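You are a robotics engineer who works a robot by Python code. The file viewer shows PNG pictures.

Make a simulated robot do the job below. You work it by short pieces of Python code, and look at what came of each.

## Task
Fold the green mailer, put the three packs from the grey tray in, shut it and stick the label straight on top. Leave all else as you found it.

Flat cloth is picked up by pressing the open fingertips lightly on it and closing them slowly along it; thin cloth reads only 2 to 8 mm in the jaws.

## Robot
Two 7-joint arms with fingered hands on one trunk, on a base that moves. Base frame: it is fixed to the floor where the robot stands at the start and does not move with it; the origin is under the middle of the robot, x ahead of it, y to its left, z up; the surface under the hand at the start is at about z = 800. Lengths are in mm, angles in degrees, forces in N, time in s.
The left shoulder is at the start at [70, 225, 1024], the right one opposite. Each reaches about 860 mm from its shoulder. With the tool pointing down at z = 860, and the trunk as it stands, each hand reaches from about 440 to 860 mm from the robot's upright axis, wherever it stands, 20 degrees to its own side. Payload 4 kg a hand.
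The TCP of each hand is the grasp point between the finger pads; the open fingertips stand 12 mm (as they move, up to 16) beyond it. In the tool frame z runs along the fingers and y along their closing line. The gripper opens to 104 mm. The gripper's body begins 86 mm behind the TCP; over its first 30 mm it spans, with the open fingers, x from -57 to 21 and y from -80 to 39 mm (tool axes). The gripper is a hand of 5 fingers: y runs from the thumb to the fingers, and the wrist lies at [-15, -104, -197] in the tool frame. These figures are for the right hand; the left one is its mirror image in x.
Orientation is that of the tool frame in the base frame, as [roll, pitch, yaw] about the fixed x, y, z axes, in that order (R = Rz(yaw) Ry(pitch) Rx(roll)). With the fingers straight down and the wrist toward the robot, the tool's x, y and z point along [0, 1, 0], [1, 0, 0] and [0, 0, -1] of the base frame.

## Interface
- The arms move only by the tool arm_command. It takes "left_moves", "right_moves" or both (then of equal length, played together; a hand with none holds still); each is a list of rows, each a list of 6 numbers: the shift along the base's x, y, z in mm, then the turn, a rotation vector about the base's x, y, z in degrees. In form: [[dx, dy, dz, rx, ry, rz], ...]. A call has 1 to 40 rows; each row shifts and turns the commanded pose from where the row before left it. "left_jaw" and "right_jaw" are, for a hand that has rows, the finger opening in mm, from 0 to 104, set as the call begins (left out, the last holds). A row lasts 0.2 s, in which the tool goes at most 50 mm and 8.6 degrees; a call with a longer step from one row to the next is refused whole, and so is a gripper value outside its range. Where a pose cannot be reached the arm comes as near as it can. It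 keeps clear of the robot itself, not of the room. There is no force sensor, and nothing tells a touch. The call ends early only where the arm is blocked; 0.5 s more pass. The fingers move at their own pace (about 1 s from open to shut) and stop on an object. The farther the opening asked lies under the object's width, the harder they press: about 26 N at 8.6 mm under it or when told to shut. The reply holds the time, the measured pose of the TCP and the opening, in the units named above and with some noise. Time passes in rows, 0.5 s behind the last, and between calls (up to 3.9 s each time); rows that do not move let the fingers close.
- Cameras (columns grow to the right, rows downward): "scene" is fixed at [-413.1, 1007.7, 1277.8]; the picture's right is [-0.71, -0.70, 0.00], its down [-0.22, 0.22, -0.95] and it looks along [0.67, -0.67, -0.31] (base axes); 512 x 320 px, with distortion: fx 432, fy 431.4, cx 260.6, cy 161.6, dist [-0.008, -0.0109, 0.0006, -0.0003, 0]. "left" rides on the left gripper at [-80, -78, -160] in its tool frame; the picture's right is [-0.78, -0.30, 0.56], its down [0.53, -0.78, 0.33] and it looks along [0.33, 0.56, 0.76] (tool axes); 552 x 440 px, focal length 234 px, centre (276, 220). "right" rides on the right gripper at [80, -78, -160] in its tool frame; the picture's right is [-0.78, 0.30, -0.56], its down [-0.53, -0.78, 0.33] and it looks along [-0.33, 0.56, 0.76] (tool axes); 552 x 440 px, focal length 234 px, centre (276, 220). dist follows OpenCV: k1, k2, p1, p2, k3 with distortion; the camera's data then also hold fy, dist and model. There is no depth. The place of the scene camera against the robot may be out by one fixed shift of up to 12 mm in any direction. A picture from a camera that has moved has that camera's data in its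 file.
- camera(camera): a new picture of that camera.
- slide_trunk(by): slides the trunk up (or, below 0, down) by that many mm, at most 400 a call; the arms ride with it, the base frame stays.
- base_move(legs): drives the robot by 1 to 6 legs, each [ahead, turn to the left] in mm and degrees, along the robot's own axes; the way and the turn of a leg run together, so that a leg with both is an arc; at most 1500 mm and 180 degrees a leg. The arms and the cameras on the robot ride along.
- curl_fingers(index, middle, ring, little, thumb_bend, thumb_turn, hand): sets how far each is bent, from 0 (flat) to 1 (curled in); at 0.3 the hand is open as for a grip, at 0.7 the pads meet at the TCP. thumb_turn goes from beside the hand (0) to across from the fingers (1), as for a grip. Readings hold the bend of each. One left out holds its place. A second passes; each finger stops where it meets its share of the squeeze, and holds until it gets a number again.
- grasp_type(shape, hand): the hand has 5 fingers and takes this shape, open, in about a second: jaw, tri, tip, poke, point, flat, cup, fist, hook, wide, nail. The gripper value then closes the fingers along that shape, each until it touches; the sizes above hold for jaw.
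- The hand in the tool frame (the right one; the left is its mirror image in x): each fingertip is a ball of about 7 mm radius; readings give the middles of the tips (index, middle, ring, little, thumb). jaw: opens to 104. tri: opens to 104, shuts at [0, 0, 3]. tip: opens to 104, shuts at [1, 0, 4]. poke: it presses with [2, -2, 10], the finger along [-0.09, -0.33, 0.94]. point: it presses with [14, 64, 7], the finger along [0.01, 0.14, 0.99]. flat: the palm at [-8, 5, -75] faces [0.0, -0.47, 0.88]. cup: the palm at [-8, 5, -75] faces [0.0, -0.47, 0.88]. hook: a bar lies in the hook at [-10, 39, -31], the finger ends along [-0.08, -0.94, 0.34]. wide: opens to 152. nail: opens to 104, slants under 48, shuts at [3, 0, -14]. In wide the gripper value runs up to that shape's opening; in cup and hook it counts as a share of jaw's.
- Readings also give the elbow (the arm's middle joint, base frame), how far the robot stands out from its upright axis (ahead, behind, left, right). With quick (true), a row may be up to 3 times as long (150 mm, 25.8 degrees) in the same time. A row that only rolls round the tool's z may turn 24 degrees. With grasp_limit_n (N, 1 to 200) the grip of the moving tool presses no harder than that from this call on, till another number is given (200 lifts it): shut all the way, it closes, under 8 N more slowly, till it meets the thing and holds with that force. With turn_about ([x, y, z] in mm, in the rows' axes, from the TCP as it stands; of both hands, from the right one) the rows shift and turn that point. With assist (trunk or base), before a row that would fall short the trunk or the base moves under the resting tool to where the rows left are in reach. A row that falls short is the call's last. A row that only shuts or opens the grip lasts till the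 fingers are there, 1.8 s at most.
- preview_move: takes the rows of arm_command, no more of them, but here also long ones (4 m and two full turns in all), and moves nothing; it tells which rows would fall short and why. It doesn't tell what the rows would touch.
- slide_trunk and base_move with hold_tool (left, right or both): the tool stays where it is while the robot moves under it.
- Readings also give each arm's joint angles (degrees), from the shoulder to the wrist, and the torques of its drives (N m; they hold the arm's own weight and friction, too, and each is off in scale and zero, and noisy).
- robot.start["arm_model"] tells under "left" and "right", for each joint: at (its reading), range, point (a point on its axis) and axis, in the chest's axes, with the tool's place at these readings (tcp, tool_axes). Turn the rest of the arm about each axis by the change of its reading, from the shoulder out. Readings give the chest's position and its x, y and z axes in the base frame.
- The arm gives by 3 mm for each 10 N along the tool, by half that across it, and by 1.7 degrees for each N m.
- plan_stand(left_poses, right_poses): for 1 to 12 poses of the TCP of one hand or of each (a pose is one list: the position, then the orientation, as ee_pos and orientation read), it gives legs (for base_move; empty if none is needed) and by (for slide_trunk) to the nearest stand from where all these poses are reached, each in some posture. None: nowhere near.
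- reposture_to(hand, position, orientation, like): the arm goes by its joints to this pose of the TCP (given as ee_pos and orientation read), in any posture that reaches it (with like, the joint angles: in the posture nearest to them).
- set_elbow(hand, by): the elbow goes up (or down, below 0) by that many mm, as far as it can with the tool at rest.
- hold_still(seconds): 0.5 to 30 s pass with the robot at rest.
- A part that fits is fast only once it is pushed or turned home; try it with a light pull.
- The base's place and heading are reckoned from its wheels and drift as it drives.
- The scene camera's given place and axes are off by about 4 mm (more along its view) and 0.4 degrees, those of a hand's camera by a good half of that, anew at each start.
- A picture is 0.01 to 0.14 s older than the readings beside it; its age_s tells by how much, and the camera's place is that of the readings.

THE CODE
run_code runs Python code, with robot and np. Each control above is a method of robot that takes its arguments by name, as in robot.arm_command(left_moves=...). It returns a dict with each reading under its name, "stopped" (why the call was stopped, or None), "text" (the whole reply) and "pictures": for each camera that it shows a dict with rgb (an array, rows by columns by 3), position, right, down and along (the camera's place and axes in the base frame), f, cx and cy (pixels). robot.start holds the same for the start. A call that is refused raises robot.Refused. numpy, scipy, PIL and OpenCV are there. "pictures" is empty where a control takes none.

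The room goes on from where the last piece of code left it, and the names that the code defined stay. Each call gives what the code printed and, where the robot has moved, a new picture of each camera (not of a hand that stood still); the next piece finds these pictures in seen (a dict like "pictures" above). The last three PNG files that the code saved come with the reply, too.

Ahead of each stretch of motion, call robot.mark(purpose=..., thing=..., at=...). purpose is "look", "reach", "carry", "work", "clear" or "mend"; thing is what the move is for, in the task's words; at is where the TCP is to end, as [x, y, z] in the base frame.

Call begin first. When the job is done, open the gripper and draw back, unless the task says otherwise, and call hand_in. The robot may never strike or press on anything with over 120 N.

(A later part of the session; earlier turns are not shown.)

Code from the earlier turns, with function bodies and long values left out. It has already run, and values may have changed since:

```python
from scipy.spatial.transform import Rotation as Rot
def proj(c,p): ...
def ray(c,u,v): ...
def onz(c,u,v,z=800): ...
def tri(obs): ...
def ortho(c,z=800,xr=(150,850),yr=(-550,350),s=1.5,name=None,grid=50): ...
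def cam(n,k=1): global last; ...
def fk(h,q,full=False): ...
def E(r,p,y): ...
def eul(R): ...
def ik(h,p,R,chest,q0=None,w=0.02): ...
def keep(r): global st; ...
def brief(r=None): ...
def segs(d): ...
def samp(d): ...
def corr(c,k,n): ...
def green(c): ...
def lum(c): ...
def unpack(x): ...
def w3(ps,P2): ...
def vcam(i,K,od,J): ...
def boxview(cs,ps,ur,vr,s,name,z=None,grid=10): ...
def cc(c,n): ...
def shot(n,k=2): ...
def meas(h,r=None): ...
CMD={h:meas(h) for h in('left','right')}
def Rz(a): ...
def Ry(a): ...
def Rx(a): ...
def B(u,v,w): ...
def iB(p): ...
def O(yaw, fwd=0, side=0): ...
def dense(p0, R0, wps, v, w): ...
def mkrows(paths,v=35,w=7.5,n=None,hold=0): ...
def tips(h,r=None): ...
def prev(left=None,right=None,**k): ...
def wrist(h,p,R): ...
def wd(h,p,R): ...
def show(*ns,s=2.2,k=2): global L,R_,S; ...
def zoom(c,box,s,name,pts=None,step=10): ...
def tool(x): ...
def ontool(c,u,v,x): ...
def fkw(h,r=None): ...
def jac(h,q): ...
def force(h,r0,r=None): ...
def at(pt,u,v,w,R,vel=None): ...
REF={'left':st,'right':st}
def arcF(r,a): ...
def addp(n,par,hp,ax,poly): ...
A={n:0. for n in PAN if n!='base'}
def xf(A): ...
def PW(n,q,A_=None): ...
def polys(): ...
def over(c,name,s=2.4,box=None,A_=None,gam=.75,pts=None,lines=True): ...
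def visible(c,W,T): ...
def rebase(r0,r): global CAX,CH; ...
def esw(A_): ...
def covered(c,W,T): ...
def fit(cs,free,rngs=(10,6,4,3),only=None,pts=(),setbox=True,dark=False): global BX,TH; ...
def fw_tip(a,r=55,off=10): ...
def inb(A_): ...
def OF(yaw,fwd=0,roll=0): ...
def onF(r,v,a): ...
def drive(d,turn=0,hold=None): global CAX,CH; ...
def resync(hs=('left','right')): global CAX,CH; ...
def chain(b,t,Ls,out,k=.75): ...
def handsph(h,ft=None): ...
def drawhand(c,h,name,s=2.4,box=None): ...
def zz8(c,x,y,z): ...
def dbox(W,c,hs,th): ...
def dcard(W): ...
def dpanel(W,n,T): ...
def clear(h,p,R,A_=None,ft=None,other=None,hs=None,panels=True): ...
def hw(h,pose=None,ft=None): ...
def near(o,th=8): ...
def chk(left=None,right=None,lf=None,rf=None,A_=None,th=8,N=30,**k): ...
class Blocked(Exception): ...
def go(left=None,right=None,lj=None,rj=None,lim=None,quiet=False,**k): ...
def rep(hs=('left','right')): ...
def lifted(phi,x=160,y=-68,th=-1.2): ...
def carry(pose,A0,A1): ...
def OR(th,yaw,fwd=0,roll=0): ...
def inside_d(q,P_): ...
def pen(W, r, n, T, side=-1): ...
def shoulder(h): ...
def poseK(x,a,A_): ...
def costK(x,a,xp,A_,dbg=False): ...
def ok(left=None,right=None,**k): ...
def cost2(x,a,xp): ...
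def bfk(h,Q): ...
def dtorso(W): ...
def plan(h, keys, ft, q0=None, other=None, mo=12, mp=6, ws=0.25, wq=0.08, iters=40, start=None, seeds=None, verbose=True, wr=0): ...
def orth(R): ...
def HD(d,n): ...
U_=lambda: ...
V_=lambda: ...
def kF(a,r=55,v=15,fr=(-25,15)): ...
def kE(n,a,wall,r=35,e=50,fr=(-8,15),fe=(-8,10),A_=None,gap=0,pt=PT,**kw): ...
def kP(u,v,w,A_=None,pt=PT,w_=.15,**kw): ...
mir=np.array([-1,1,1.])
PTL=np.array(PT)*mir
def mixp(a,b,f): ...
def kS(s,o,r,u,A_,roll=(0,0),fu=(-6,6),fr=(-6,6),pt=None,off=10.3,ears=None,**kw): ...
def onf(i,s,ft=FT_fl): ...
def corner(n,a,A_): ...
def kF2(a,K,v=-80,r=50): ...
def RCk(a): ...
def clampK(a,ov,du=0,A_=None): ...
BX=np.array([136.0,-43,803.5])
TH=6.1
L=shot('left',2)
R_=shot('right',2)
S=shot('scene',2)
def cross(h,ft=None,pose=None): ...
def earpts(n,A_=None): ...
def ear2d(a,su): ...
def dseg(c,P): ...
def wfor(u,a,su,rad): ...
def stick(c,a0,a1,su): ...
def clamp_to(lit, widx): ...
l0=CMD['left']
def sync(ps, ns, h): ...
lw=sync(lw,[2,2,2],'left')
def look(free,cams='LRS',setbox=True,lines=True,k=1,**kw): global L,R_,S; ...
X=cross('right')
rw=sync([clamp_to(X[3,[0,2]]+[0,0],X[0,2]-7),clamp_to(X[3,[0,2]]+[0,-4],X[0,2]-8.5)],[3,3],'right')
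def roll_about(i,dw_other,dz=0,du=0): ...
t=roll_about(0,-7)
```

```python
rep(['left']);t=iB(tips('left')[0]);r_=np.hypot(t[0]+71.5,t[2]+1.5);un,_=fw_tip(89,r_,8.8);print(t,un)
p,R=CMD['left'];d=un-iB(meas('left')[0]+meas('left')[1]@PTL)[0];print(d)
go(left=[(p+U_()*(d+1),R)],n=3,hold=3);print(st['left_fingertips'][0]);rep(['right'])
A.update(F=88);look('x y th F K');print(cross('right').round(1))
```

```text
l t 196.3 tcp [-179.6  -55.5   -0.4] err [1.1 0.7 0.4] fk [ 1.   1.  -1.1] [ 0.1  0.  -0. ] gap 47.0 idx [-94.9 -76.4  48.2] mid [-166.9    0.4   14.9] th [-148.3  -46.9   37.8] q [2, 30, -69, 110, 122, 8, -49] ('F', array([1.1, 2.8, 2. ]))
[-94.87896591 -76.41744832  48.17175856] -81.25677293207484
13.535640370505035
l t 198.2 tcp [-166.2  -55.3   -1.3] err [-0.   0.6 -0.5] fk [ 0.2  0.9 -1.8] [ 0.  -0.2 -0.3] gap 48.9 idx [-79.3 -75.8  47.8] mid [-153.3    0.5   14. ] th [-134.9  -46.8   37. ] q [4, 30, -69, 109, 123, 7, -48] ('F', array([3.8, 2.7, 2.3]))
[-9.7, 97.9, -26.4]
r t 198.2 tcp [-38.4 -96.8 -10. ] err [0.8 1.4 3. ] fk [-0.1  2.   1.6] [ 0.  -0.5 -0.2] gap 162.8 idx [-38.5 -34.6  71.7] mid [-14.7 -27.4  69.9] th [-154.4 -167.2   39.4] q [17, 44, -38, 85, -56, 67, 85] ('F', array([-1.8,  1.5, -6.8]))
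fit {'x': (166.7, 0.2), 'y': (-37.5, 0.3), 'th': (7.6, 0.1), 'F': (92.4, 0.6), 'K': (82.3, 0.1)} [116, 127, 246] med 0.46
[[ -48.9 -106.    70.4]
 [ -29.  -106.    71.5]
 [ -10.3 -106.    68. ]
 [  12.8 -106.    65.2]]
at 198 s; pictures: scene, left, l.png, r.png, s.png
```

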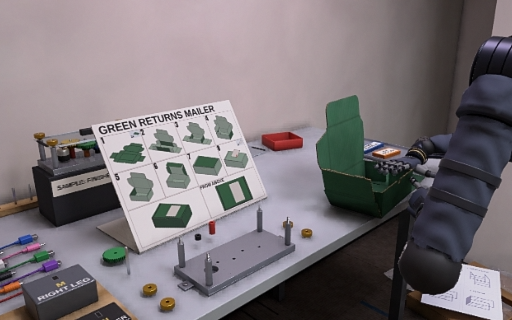

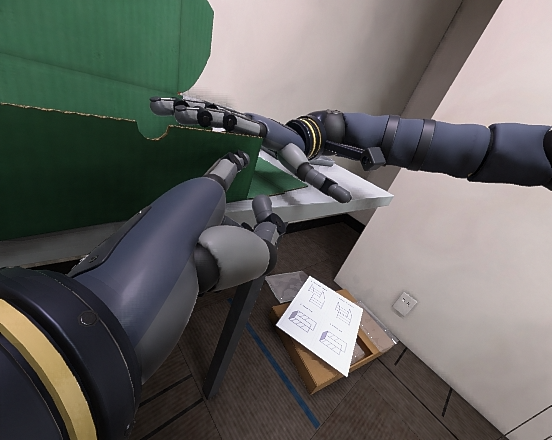

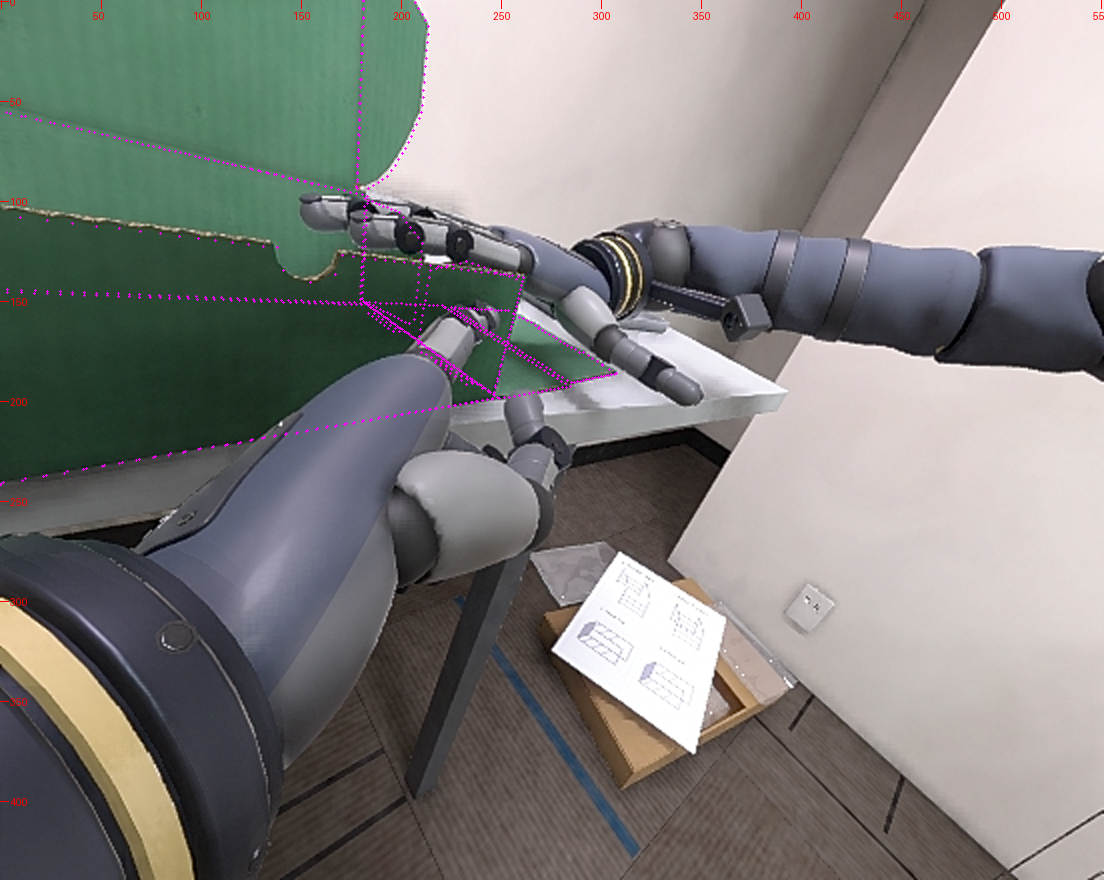

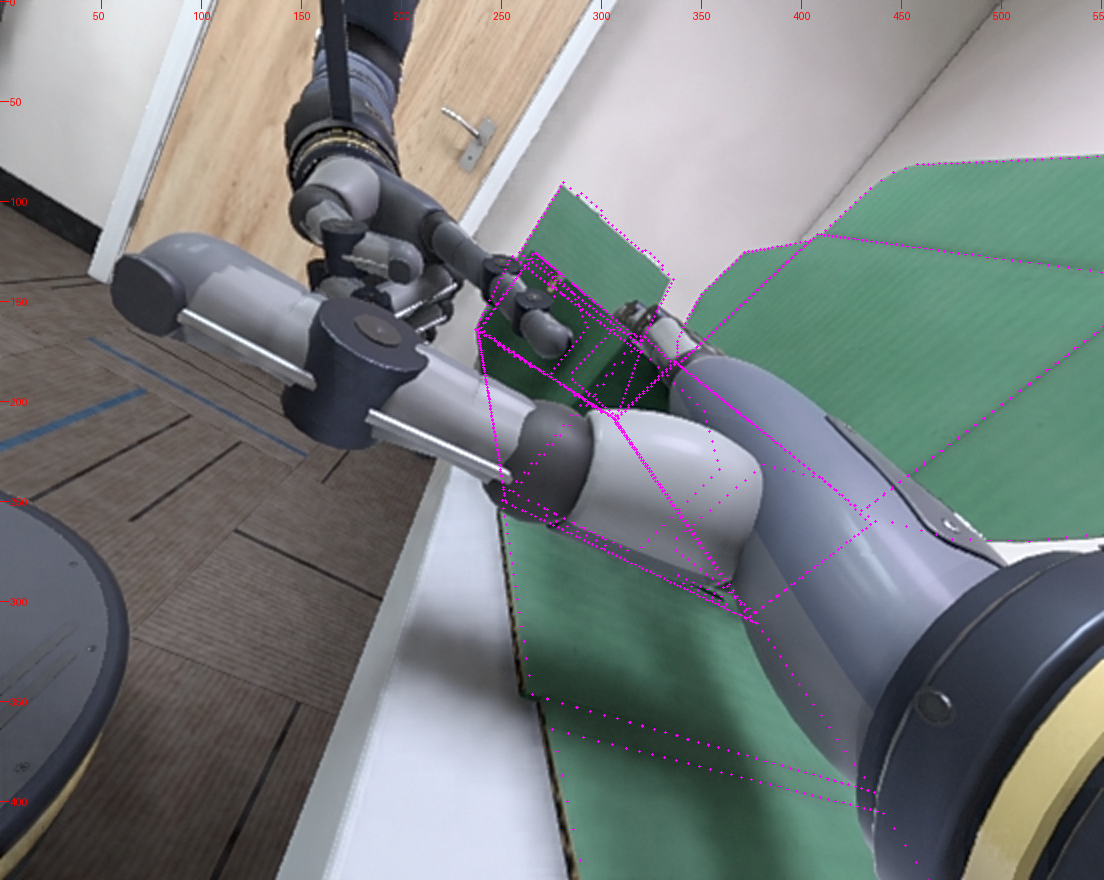

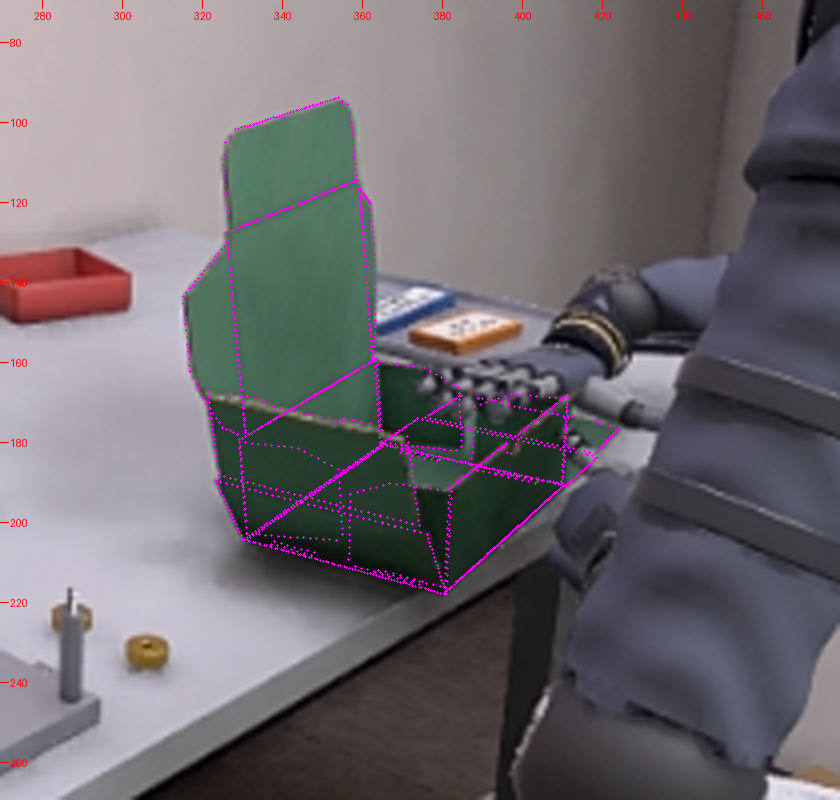

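```python
print(st['right_fingertips'],st['right_bend'])
t=roll_about(0,-5.5,dz=0,du=-3.5);print(cross('right',pose=(t[0]+meas('right')[0]-CMD['right'][0],t[1])).round(1))
p,R=CMD['left'];lw=[(p-U_()*25+V_()*12,R)]
ok(left=lw,right=[t],n=4);go(left=lw,right=[t],n=4,hold=3);print(st['right_fingertips'])
A.update(F=88,K=86);look('x y th F K');print(cross('right').round(1),earpts('eKR').round(1))
```

```text
[[11.5, 98.4, -27.1], [-11.3, 105.9, -20.3], [-31.9, 97.5, -23.1], [-60.8, 77.5, -39.1], [108.4, -39.8, -86.7]] [0.0, 0.0, 0.0, 0.0, 0.14, 0.05]
[[ -51.7 -106.    70.4]
 [ -31.7 -106.    69.5]
 [ -13.5 -106.    64.2]
 [   9.2 -106.    59.2]]
4 rows: ['every row is in reach']
l t 200.2 tcp [-194.6  -47.3   -1.1] err [ 0.9  0.2 -0.3] fk [ 1.1  1.  -1.7] [-0.   0.   0.1] gap 46.9 idx [-110.5  -68.3   47.8] mid [-182.8    8.8   14.1] th [-163.4  -38.1   37. ] q [-2, 32, -66, 111, 119, 6, -48] ('F', array([0.3, 0.6, 0. ]))
r t 200.2 tcp [-51.1 -97.5  -7.1] err [2.3 2.4 6.2] fk [2.2 2.8 4.2] [ 0.1 -0.3 -0.3] gap 156.8 idx [-53.7 -34.9  64. ] mid [-21.7 -27.2  72.5] th [-161.1 -169.6   52.6] q [17, 44, -39, 86, -55, 67, 90] ('F', array([ -4.1,  -1. , -12.7]))
[[19.1, 91.0, -18.1], [-10.4, 107.6, -21.4], [-31.9, 97.5, -23.1], [-50.4, 81.2, -42.5], [108.4, -39.8, -86.7]]
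fit {'x': (165.3, 0.2), 'y': (-38.2, 0.3), 'th': (7.4, 0.1), 'F': (88.4, 0.7), 'K': (87.3, 0.1)} [116, 145, 266] med 0.55
[[ -50.4 -106.    71.6]
 [ -29.  -106.    73.2]
 [ -10.6 -106.    67.7]
 [   7.3 -106.    65.6]] [[  74.7 -110.5   68.4]
 [  33.7 -108.5   67.8]
 [   6.5 -107.3   55.8]
 [   4.4 -107.3    9.7]]
at 201 s; pictures: scene, right, left, l.png, r.png, s.png
```

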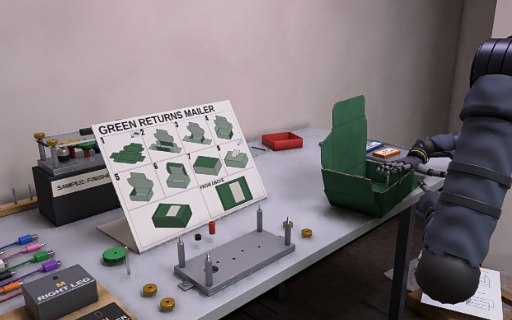

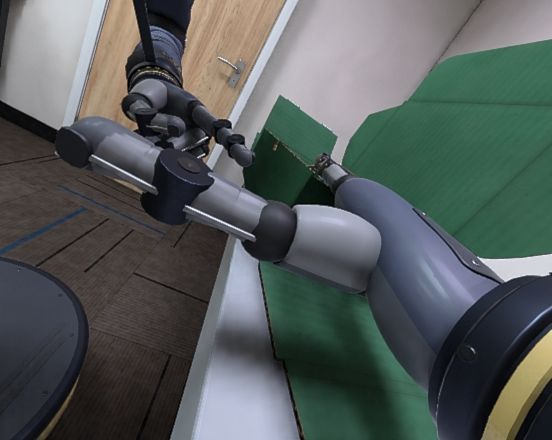

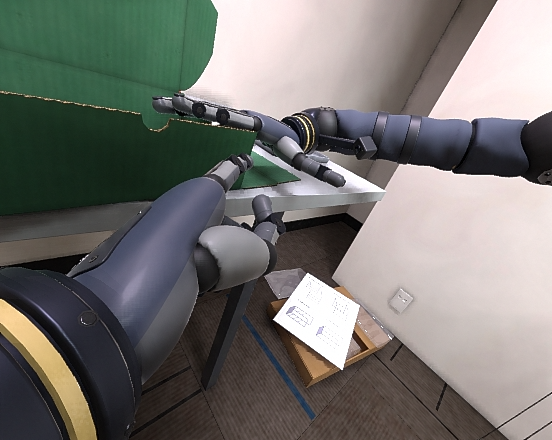

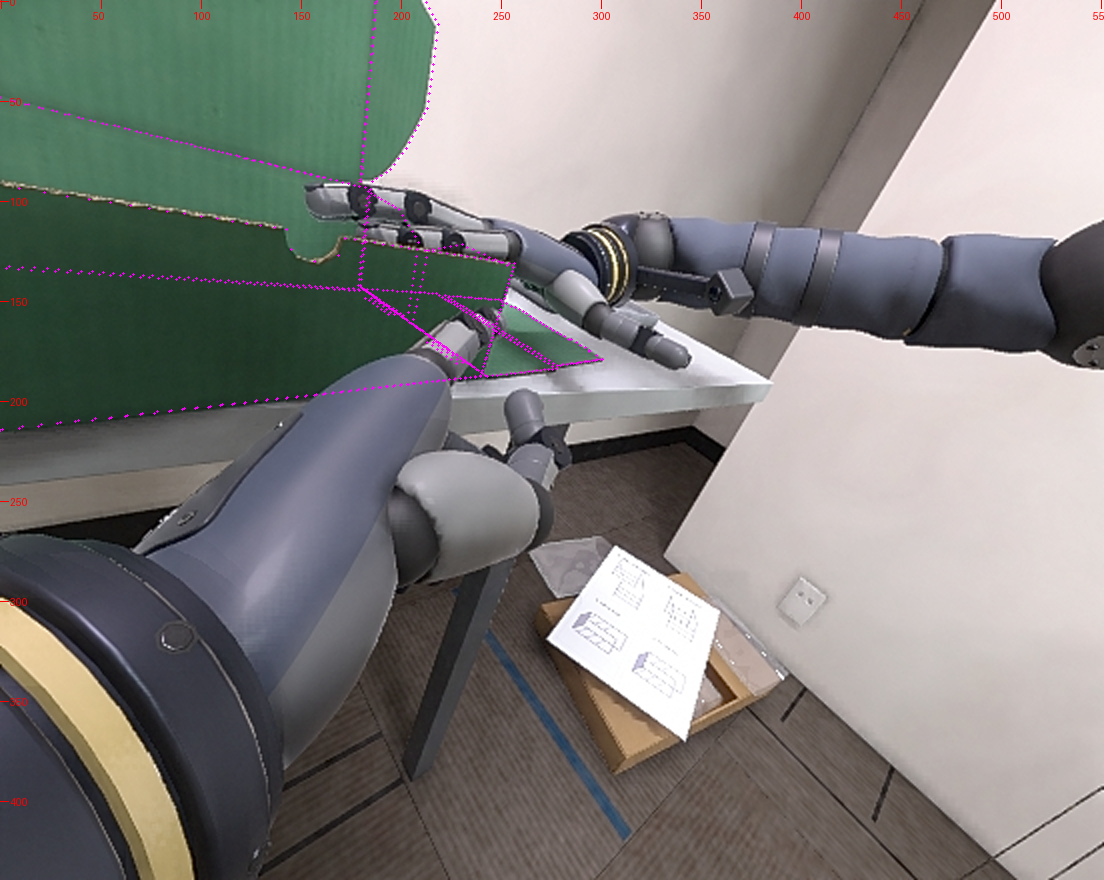

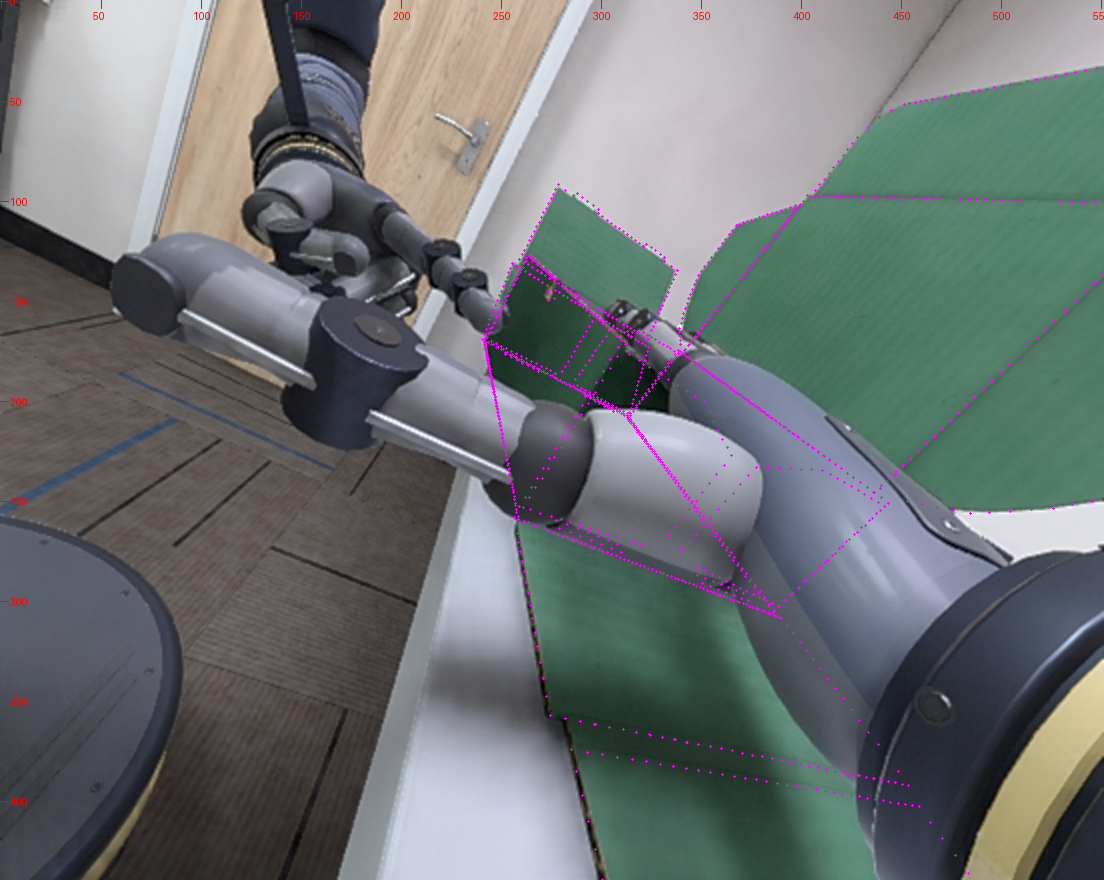

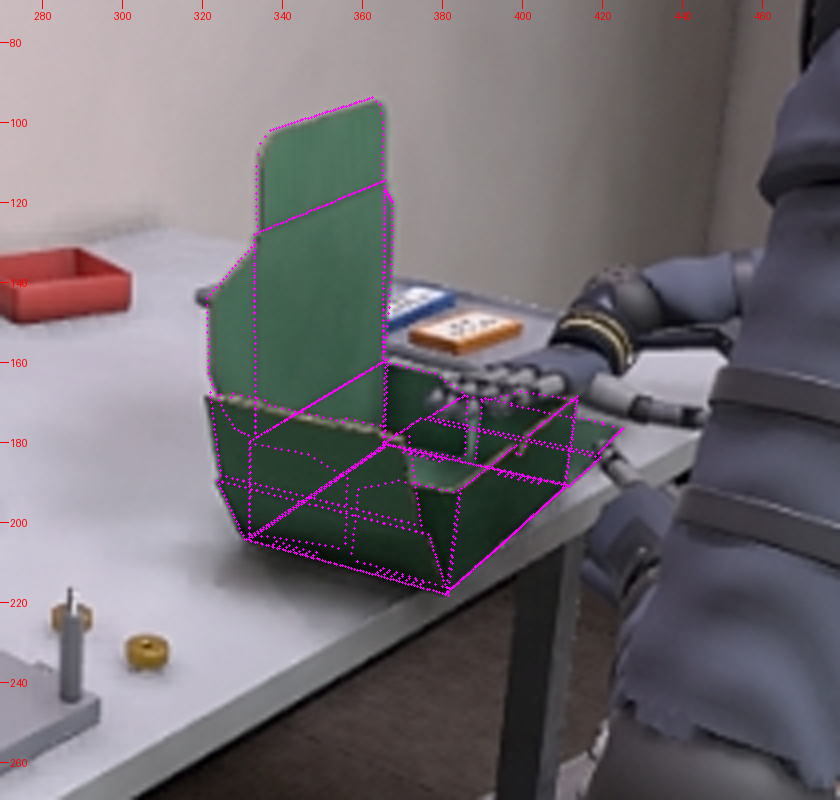

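```python
def FTg(g,h='left'):
    f=g/104;y=7+g/2;b=4*f*(1-f)*4.3
    F=np.array([[6,y,3.6+b],[-11,y,4+b],[-27.5,y+1,b],[-42.5,max(y-2,41),-12-7*f],[0,-y-1,2.6+b]]);return F*(mir if h=='left' else 1)
G=50;FT50=FTg(G);PMg=FT50[1];PTh=FT50[4]
A7={**A,'eFL':90,'eKL':96};RH=hw('right',meas('right'))
def kR(s,o,roll,r,A_,pt,thumb=None,fr=(-3,3),u=0,off=10.0,Rs=None,**kw):
    k=kS(s,o,78.4+r,u,A_,roll=(roll/2,roll/2),pt=pt,fu=(-2,2),fr=fr,off=off,**kw);sv=1 if s=='L' else -1
    if thumb is not None:
        tv,tp=thumb;k['cost']=lambda p,R,el:1.5*(sv*((p+R@tp-BX)@V_())-tv)
    if Rs is not None:k['R']=Rs;k['wR']=.25
    k['skip']=['eF'+s,'eK'+s] if roll>100 else []
    return k
keys=[kR('L',55,14,52,A7,PMg,off=20,Rs=O(0,52)),kR('L',72,16,52,A7,PMg,Rs=O(0,50)),kR('L',90,22,52,A7,PMg,Rs=O(0,48)),kR('L',90,45,50,A7,PMg,Rs=O(0,42)),kR('L',90,68,46,A7,PMg,Rs=O(0,35)),
      kR('L',90,90,42,A7,PMg,thumb=(123,PTh),fr=(-6,6),Rs=O(0,26)),kR('L',90,108,45,A7,PMg,thumb=(122.3,PTh),fr=(-8,8),Rs=O(0,15)),kR('L',90,125,52,A7,PMg,thumb=(122.3,PTh),fr=(-8,8),Rs=O(0,6)),kR('L',90,136,57,A7,PMg,thumb=(122.3,PTh),fr=(-8,3),Rs=O(0,2))]
PR,XR,_=plan('left',keys,FT50,other=RH,seeds=[k['R'] for k in keys],q0=[40,30,-64,106,59,-62,-16],iters=25,mp=4)
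for p,R in PR:print(iB(p).round(1),'th',iB(p+R@PTh).round(1),np.degrees(Rot.from_matrix(O(0,0).T@R).as_rotvec()).round(1))
```

```text
cost 1124.2
0 pt [ -0. 195. 108.] e 0.0 dir [-0.01 -0.98  0.17] palm [ 0.02 -0.17 -0.98] q [-3, 28, 7, 100, 114, -85, -82] {}
1 pt [ -0. 147. 123.] e 0.0 dir [-0.01 -0.98  0.17] palm [ 0.01 -0.17 -0.98] q [-1, 25, 3, 105, 110, -80, -76] {'iL': (-0.3, 'mid3')}
2 pt [ -0. 102. 126.] e 0.2 dir [-0.   -0.99  0.14] palm [ 0.01 -0.14 -0.99] q [1, 23, -3, 108, 103, -75, -71] {'iL': (-0.3, 'mid3')}
3 pt [  0.  83. 117.] e 0.0 dir [-0.   -1.    0.04] palm [ 0.   -0.04 -1.  ] q [3, 23, -7, 110, 96, -73, -66] {'iL': (-0.3, 'mid3')}
4 pt [  1.  73. 101.] e 0.0 dir [ 0.   -1.   -0.08] palm [-0.    0.08 -1.  ] q [6, 24, -11, 112, 88, -73, -60] {'iL': (-0.3, 'mid3')}
5 pt [ 1. 65. 84.] e 0.0 dir [ 0.01 -0.98 -0.22] palm [-0.03  0.21 -0.98] q [9, 24, -15, 113, 79, -75, -52] {'oL': (1.1, 'th3'), 'iL': (-0.3, 'mid3')}
6 pt [ 2. 63. 71.] e 1.9 dir [ 0.04 -0.94 -0.35] palm [-0.11  0.34 -0.93] q [11, 22, -17, 114, 70, -80, -42] {'oL': (-6.6, 'mid3'), 'iL': (1.6, 'mid3')}
7 pt [ 3. 65. 63.] e 7.5 dir [ 0.07 -0.85 -0.52] palm [-0.19  0.5  -0.84] q [17, 21, -23, 116, 61, -86, -29] {'oL': (-14.8, 'mid3'), 'iL': (-1.0, 'th3')}
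8 pt [ 2. 65. 57.] e 13.0 dir [ 0.05 -0.77 -0.64] palm [-0.2   0.62 -0.76] q [22, 20, -28, 115, 56, -93, -24] {'oL': (-20.9, 'mid3'), 'iL': (-2.2, 'th3')}
[-10.4 222.4  89.3] th [ -9.5 238.9  59.9] [-48.9   0.9   1.2]
[-11.1 174.7 104.6] th [-10.6 191.1  75.2] [-49.    0.4   0.6]
[-10.9 130.  108.1] th [-10.6 147.5  79.3] [-47.    0.3   0.3]
[-10.7 113.  101.9] th [-10.6 133.1  74.9] [-41.4   0.1   0.1]
[-10.5 103.6  89.6] th [-10.6 126.8  65.2] [-34.6  -0.1  -0.1]
[-10.7  97.4  77.8] th [-11.6 123.9  56.9] [-26.6  -1.1  -1.1]
[-11.5  94.6  70.1] th [-15.3 123.4  53.1] [-18.8  -4.6  -5.2]
[-12.7  95.4  68.7] th [-19.  126.6  57.7] [-7.9 -6.5 -9.4]
[-12.9  94.5  67.4] th [-19.2 127.1  61.2] [ 0.7 -7.  -9.5]
at 201 s; pictures: none, as the robot has not moved
```

```python
def rollpose(s,beta,fwd,g,thv=122.3,u=0,ft=None):
    h='left' if s=='L' else 'right';sv=1 if s=='L' else -1;ft=FTg(g,h) if ft is None else ft;R=O(0 if s=='L' else 180,fwd)
    d=(R@(ft[1]-ft[4]))@Rz(TH);Fv=thv+sv*d[1];b=np.radians(beta);w=70.2+(8.6+(Fv-106.6)*np.sin(b))/np.cos(b)
    return at(ft[1],u,sv*Fv,w,R)
PR2=PR[:5]+[rollpose('L',b,f,50) for b,f in((0,26),(18,18),(32,10),(42,4))]
for (p,R),ro in zip(PR2[5:],(90,108,122,132)):print(iB(p+R@PMg).round(1),iB(p+R@PTh).round(1),near(clear('left',p,R,{**A7,'oL':90,'sL':ro/2,'iL':ro/2},ft=FT50,other=RH),12))
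R0=CMD['left'][1];via=(B(-120,255,105),O(22,45,0))
lw=[(B(-205,110,35),mixp((0,R0),(0,via[1]),.4)[1]),via]
chk(left=lw,th=20);print(near(clear('left',*via,ft=FTg(104)),30));ok(left=lw+[PR2[0]]+PR2[1:])
robot.mark(purpose='reach',thing='left side wall of the green mailer',at=PR2[0][0].round().tolist())
REF.pop('left',None);go(left=lw,v=42)
keep(robot.grasp_type(shape='jaw',hand='left'));print(st['left_fingertips'],st['right_fingertips']);rep()
look('x y th F K oL sL');print(cross('right').round(1))
```

```text
[-0.  63.3 78.8] [-11.  122.3  51.6] {'eFL': (2.8, 'th3'), 'oL': (-0.5, 'th3'), 'sL': (11.4, 'th3'), 'iL': (-5.9, 'mid3')}
[-0.  60.  64.1] [-11.  122.3  45.4] {'eFL': (2.8, 'th3'), 'oL': (-0.5, 'th3'), 'iL': (-4.5, 'mid3')}
[-0. 58. 50.] [-11.  122.3  40.1] {'eFL': (2.8, 'th3'), 'oL': (-0.5, 'th3'), 'iL': (-3.4, 'mid3')}
[-0.  57.4 37.4] [-11.  122.3  34.3] {'eFL': (2.8, 'th3'), 'oL': (-0.5, 'th3'), 'sL': (10.7, 'th2'), 'iL': (-2.7, 'mid3')}
 chk left {}
{}
22 rows: ['every row is in reach']
l t 204.5 tcp [-118.1  253.9  103.8] err [ 2.  -0.8 -1.2] fk [ 2.4  0.8 -2.8] [-0.   0.1 -0.2] gap 46.9 idx [-110.2  202.   188.3] mid [-125.9  300.5  139.7] th [-132.2  246.4  151.3] q [-52, 44, 19, 129, 132, -45, -96] 
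[[-6.4, 59.2, 3.2], [11.0, 49.6, 4.7], [27.6, 55.8, 1.6], [42.9, 48.2, -15.3], [-1.8, -52.5, 4.9]] [[4.4, 92.2, -19.9], [-10.6, 110.8, -25.2], [-31.9, 97.5, -23.1], [-54.6, 77.1, -37.7], [108.4, -39.8, -86.7]]
l t 205.4 tcp [-118.3  253.9  104. ] err [ 1.8 -0.8 -1. ] fk [ 2.4  0.8 -2.8] [-0.   0.1 -0.1] gap 96.1 idx [-107.7  210.6  143.6] mid [-93.7 222.4 135.7] th [-132.6  284.5   63.4] q [-52, 44, 19, 129, 132, -45, -96] 
r t 205.4 tcp [-50.3 -96.9  -8.3] err [1.3 2.5 5. ] fk [0.8 2.8 2.8] [ 0.1 -0.8 -0.2] gap 165.0 idx [-39. -36.  63.] mid [-21.1 -26.2  76.3] th [-160.4 -169.5   50.5] q [17, 44, -39, 86, -55, 67, 89] ('F', array([  0.4,   0.1, -10.4]))
fit {'x': (165.1, 0.2), 'y': (-35.6, 0.3), 'th': (7.4, 0.1), 'F': (89.0, 0.7), 'K': (90.2, 0.1), 'oL': (57.0, 1.2), 'sL': (-2.2, 2.5)} [249, 151, 195] med 0.5
[[ -49.2 -106.    70.2]
 [ -30.4 -106.    73.1]
 [ -12.  -106.    66.7]
 [   7.7 -106.    61.8]]
at 206 s; pictures: scene, right, left, l.png, r.png, s.png
```

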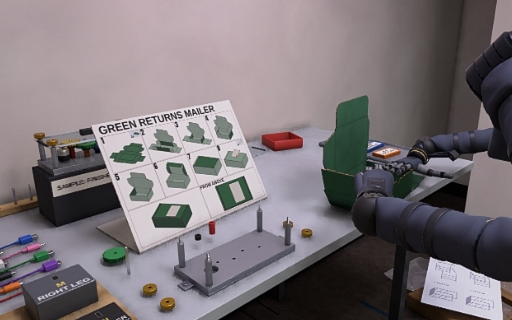

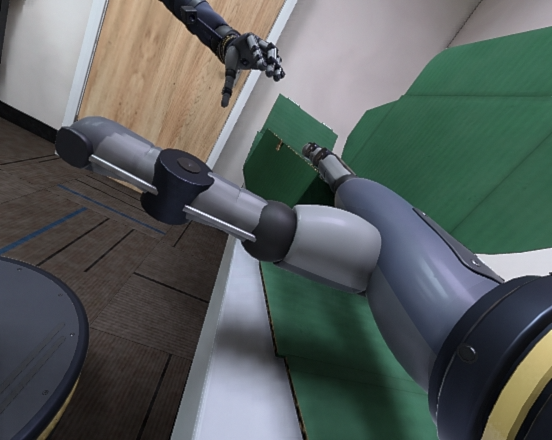

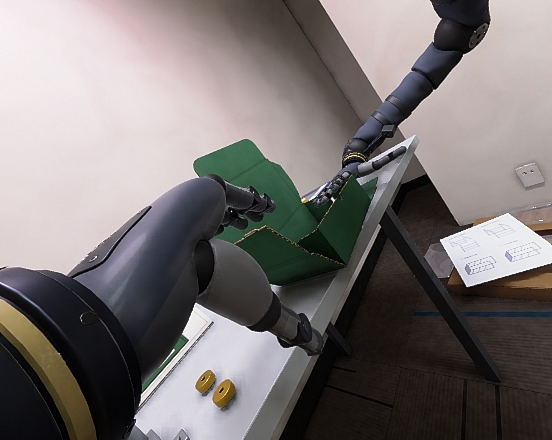

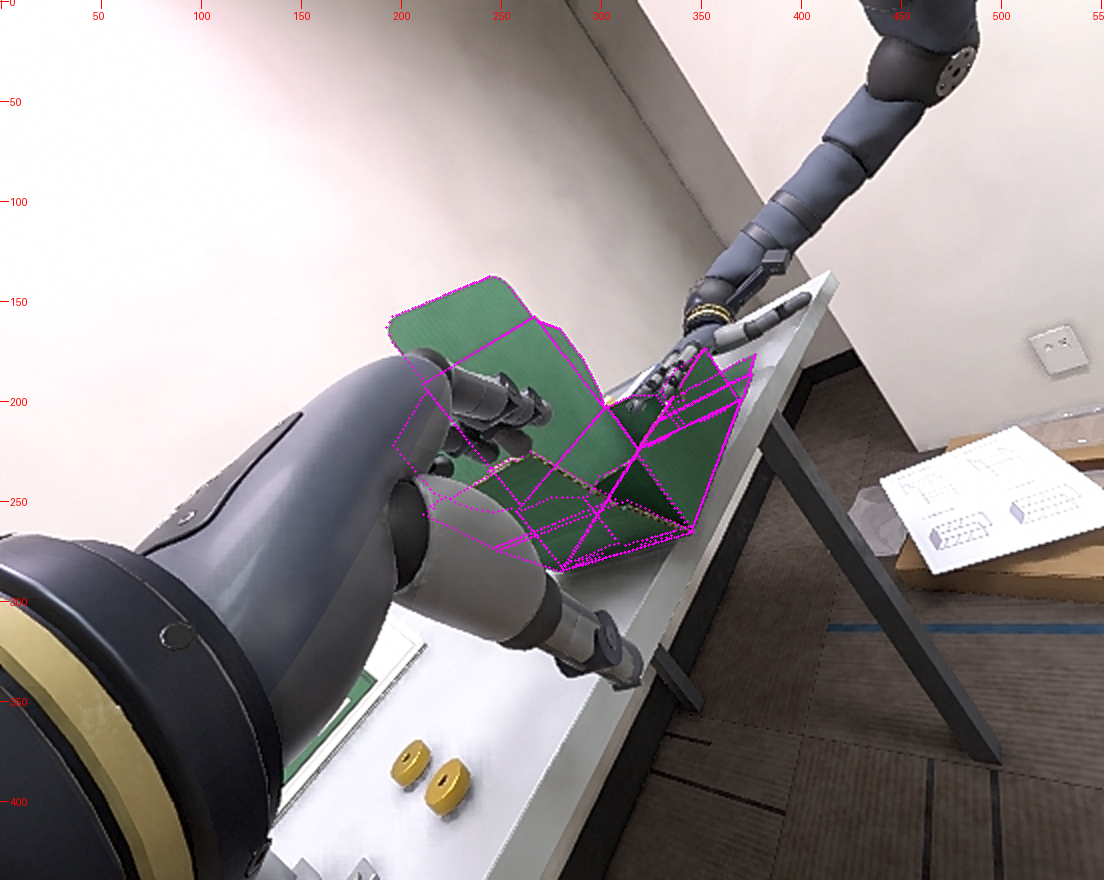

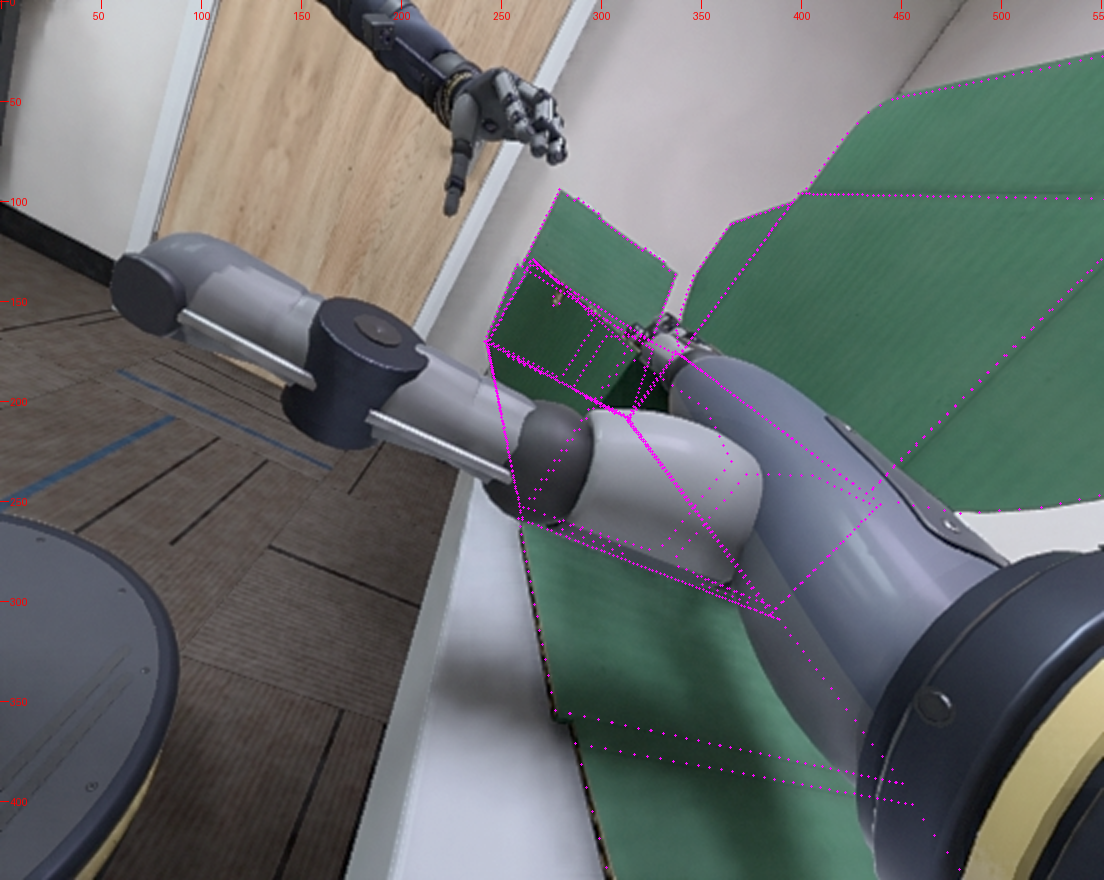

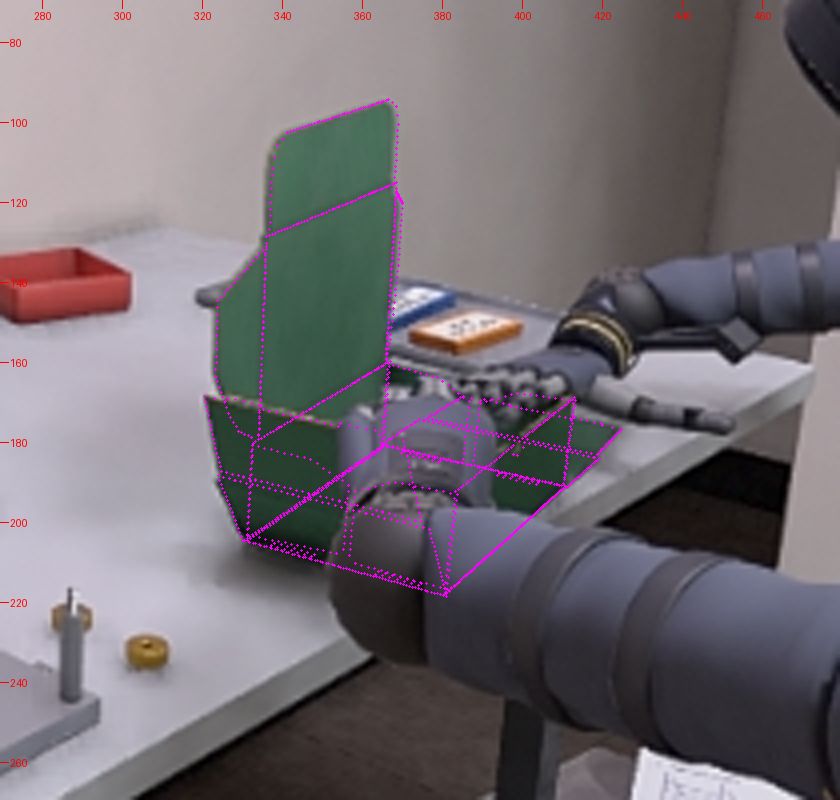

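```python
A7={**A,'oL':56,'sL':5,'iL':5};RH=hw('right',meas('right'))
keys=[kR('L',56,10,52,A7,PMg,off=22,Rs=O(0,52)),kR('L',72,14,52,A7,PMg,Rs=O(0,50)),kR('L',90,22,52,A7,PMg,Rs=O(0,48)),kR('L',90,45,50,A7,PMg,Rs=O(0,42)),kR('L',90,68,46,A7,PMg,Rs=O(0,35))]
PR,XR,_=plan('left',keys,FT50,other=RH,seeds=[k['R'] for k in keys],iters=15,mp=4)
t=roll_about(0,1.5,dz=1.2,du=.5)
lw=[(B(-55,252,98),O(8,50)),PR[0]];chk(left=lw,lf=FTg(70),A_=A7,th=15);ok(left=lw,right=[t],v=25)
go(left=lw,right=[t],lj=50,v=25,hold=2);print(st['left_fingertips'],st['right_fingertips'])
A.update(A7);look('x y th F K oL');print(cross('right').round(1))
```

```text
cost 3.9
0 pt [ -2. 198. 106.] e 0.0 dir [ 0.   -0.99  0.17] palm [ 0.   -0.17 -0.99] q [-4, 40, -2, 100, 124, -75, -86] {}
1 pt [  2. 149. 123.] e 0.0 dir [-0.   -0.99  0.17] palm [-0.   -0.17 -0.99] q [0, 37, -7, 105, 119, -69, -80] {'iL': (-0.3, 'mid3')}
2 pt [  1. 102. 126.] e 0.0 dir [-0.   -0.99  0.13] palm [ 0.   -0.13 -0.99] q [4, 35, -13, 108, 112, -64, -75] {'iL': (-0.3, 'mid3')}
3 pt [  1.  84. 117.] e 0.0 dir [-0.01 -1.    0.06] palm [ 0.   -0.06 -1.  ] q [6, 35, -17, 109, 107, -61, -70] {'iL': (-0.3, 'mid3')}
4 pt [ -0.  73. 101.] e 0.2 dir [-0.01 -1.   -0.01] palm [ 0.01  0.01 -1.  ] q [8, 35, -21, 109, 102, -60, -67] {'oL': (2.3, 'th3'), 'iL': (-0.2, 'mid3')}
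 chk left {'iL': (1.4, 'mid3', 1.0)}
5 rows: ['every row is in reach']
l t 208.0 tcp [-10.7 224.   87.2] err [ 2.4 -1.3 -0.4] fk [ 1.9  0.4 -1.7] [ 0.1 -0.1 -0.4] gap 49.9 idx [-17.  199.5 108.4] mid [ -0.5 199.  108.1] th [-10.4 244.   60.7] q [-2, 49, -12, 99, 134, -67, -93] 
r t 208.0 tcp [ -49.7 -100.7  -11. ] err [-0.4  1.1  1.1] fk [-1.   1.8  0.6] [ 0.  -0.3 -0. ] gap 165.2 idx [-42.3 -39.8  70.8] mid [-22.4 -30.5  66.7] th [-160.6 -173.7   45.9] q [17, 44, -39, 86, -55, 67, 88] ('F', array([-0.7,  1.4, -5.7]))
[[-6.1, 32.1, 4.2], [10.4, 32.2, 4.8], [28.0, 33.6, -0.8], [42.2, 34.1, -12.4], [0.2, -33.1, 2.6]] [[7.9, 98.0, -28.1], [-11.3, 105.8, -19.7], [-31.9, 97.5, -23.1], [-53.7, 78.3, -38.8], [108.4, -39.8, -86.7]]
fit {'x': (167.5, 0.2), 'y': (-38.5, 0.3), 'th': (7.6, 0.1), 'F': (96.9, 0.8), 'K': (78.9, 0.1), 'oL': (53.8, 0.3)} [161, 142, 218] med 0.54
[[ -52.9 -106.    69.7]
 [ -33.7 -106.    69.4]
 [ -15.2 -106.    64.8]
 [   4.  -106.    60.9]]
at 208 s; pictures: scene, right, left, l.png, r.png, s.png
```

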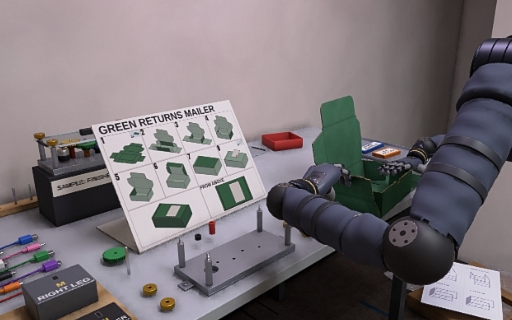

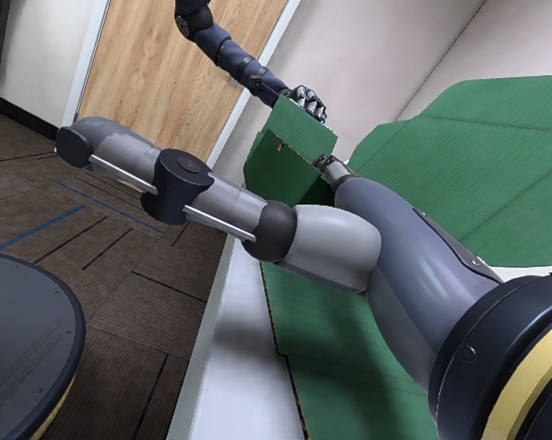

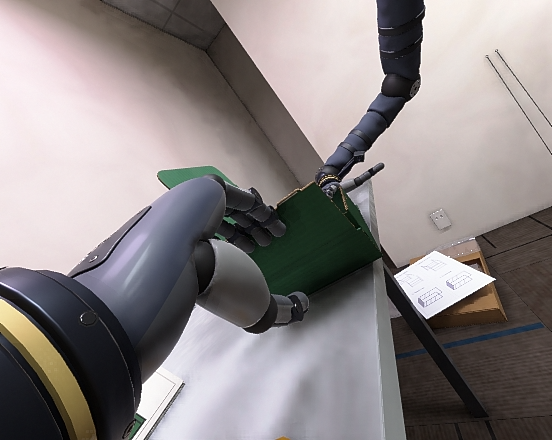

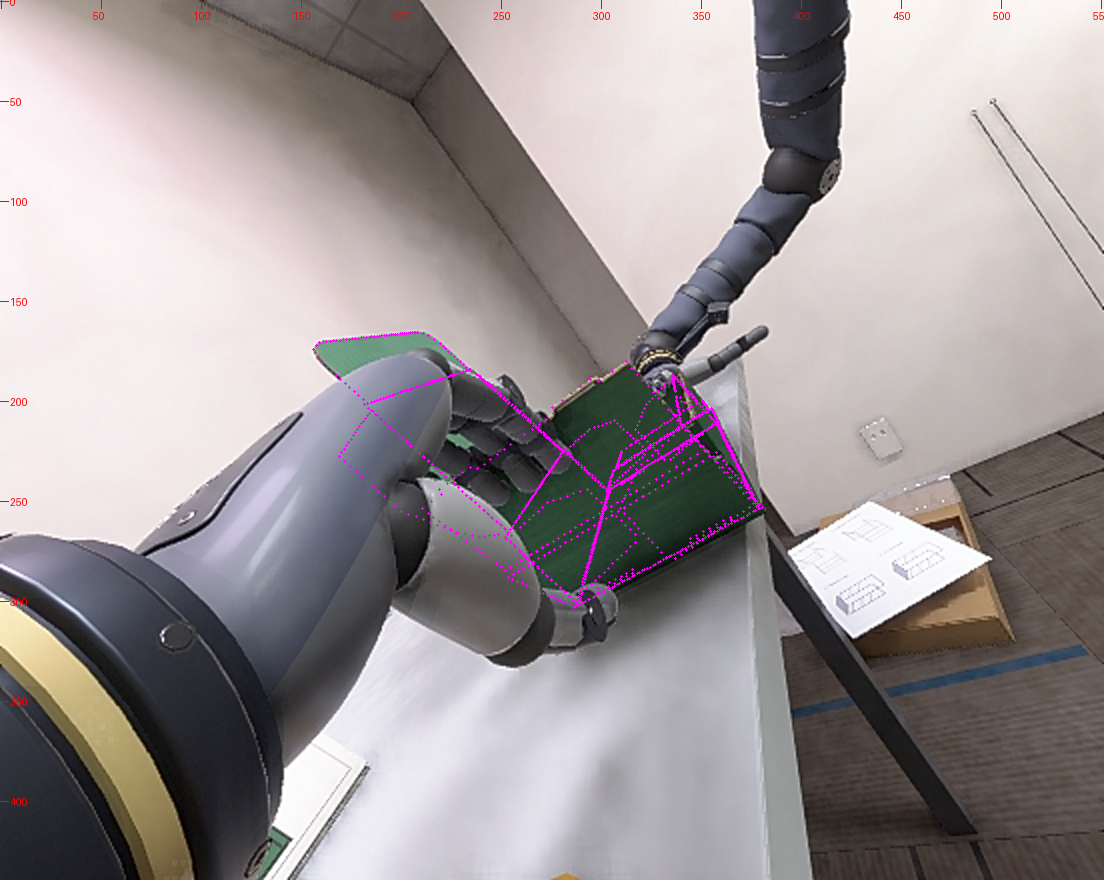

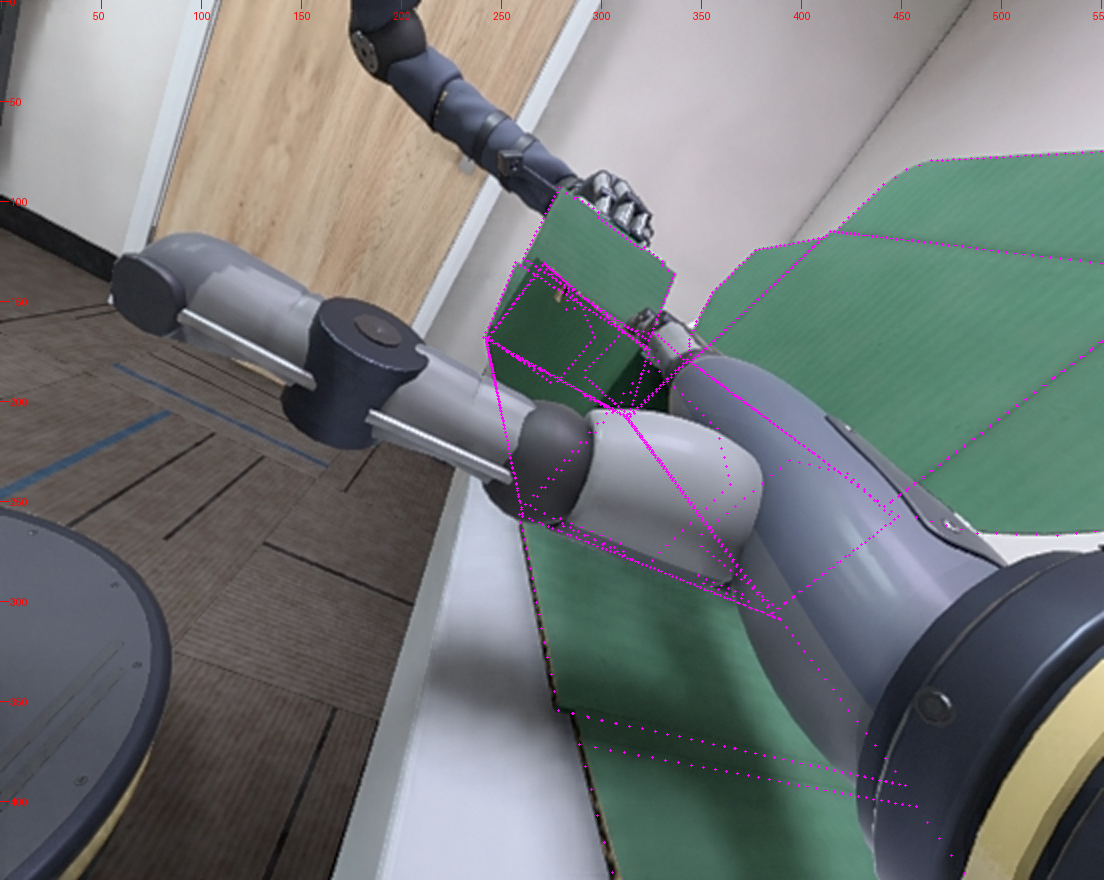

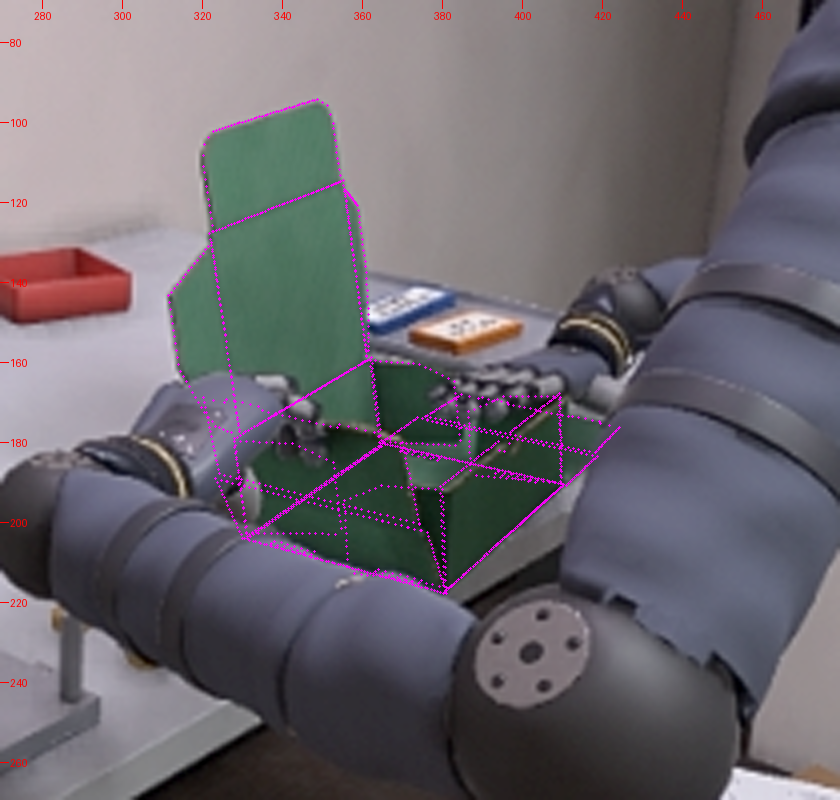

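```python
L=shot('left',3);R_=shot('right',3);S=shot('scene',4)
for cs in([L],[R_],[S]):
    A0=dict(A);fit(cs,'x y th F K',dark=True,setbox=False);A.update(A0)
over(S,'s.png',s=9,box=(340,135,450,215),lines=False,gam=.6);over(L,'l.png',s=7,box=(270,150,410,280),lines=False,gam=.6);over(R_,'r.png',s=6,box=(220,80,390,230),lines=False,gam=.6)
print(earpts('eKR').round(1),earpts('eFR').round(1),near(clear('right',*meas('right')),12))
```

```text
fit {'x': (165.1, 0.2), 'y': (-31.3, 0.5), 'th': (7.8, 0.1), 'F': (95.6, 0.7), 'K': (78.9, 0.1)} [159] med 0.4
fit {'x': (168.3, 0.2), 'y': (-38.6, 0.4), 'th': (7.4, 0.1), 'F': (96.9, 30.0), 'K': (79.1, 0.1)} [141] med 0.43
fit {'x': (168.9, 0.5), 'y': (-45.9, 1.1), 'th': (8.5, 0.2), 'F': (94.5, 2.1), 'K': (78.1, 0.2)} [226] med 0.46
[[  84.9 -110.5   67.2]
 [  44.3 -108.5   72.7]
 [  15.6 -107.3   64.7]
 [   6.7 -107.3   19.4]] [[ -63.1 -110.5   68. ]
 [ -22.8 -107.6   60.6]
 [   2.  -105.8   44.2]
 [  -3.6 -105.8   -1.7]] {'F': (-0.9, 'idx1'), 'eKR': (-0.1, 'lit1'), 'eFR': (-5.8, 'idx1')}
at 208 s; pictures: s.png, l.png, r.png
```

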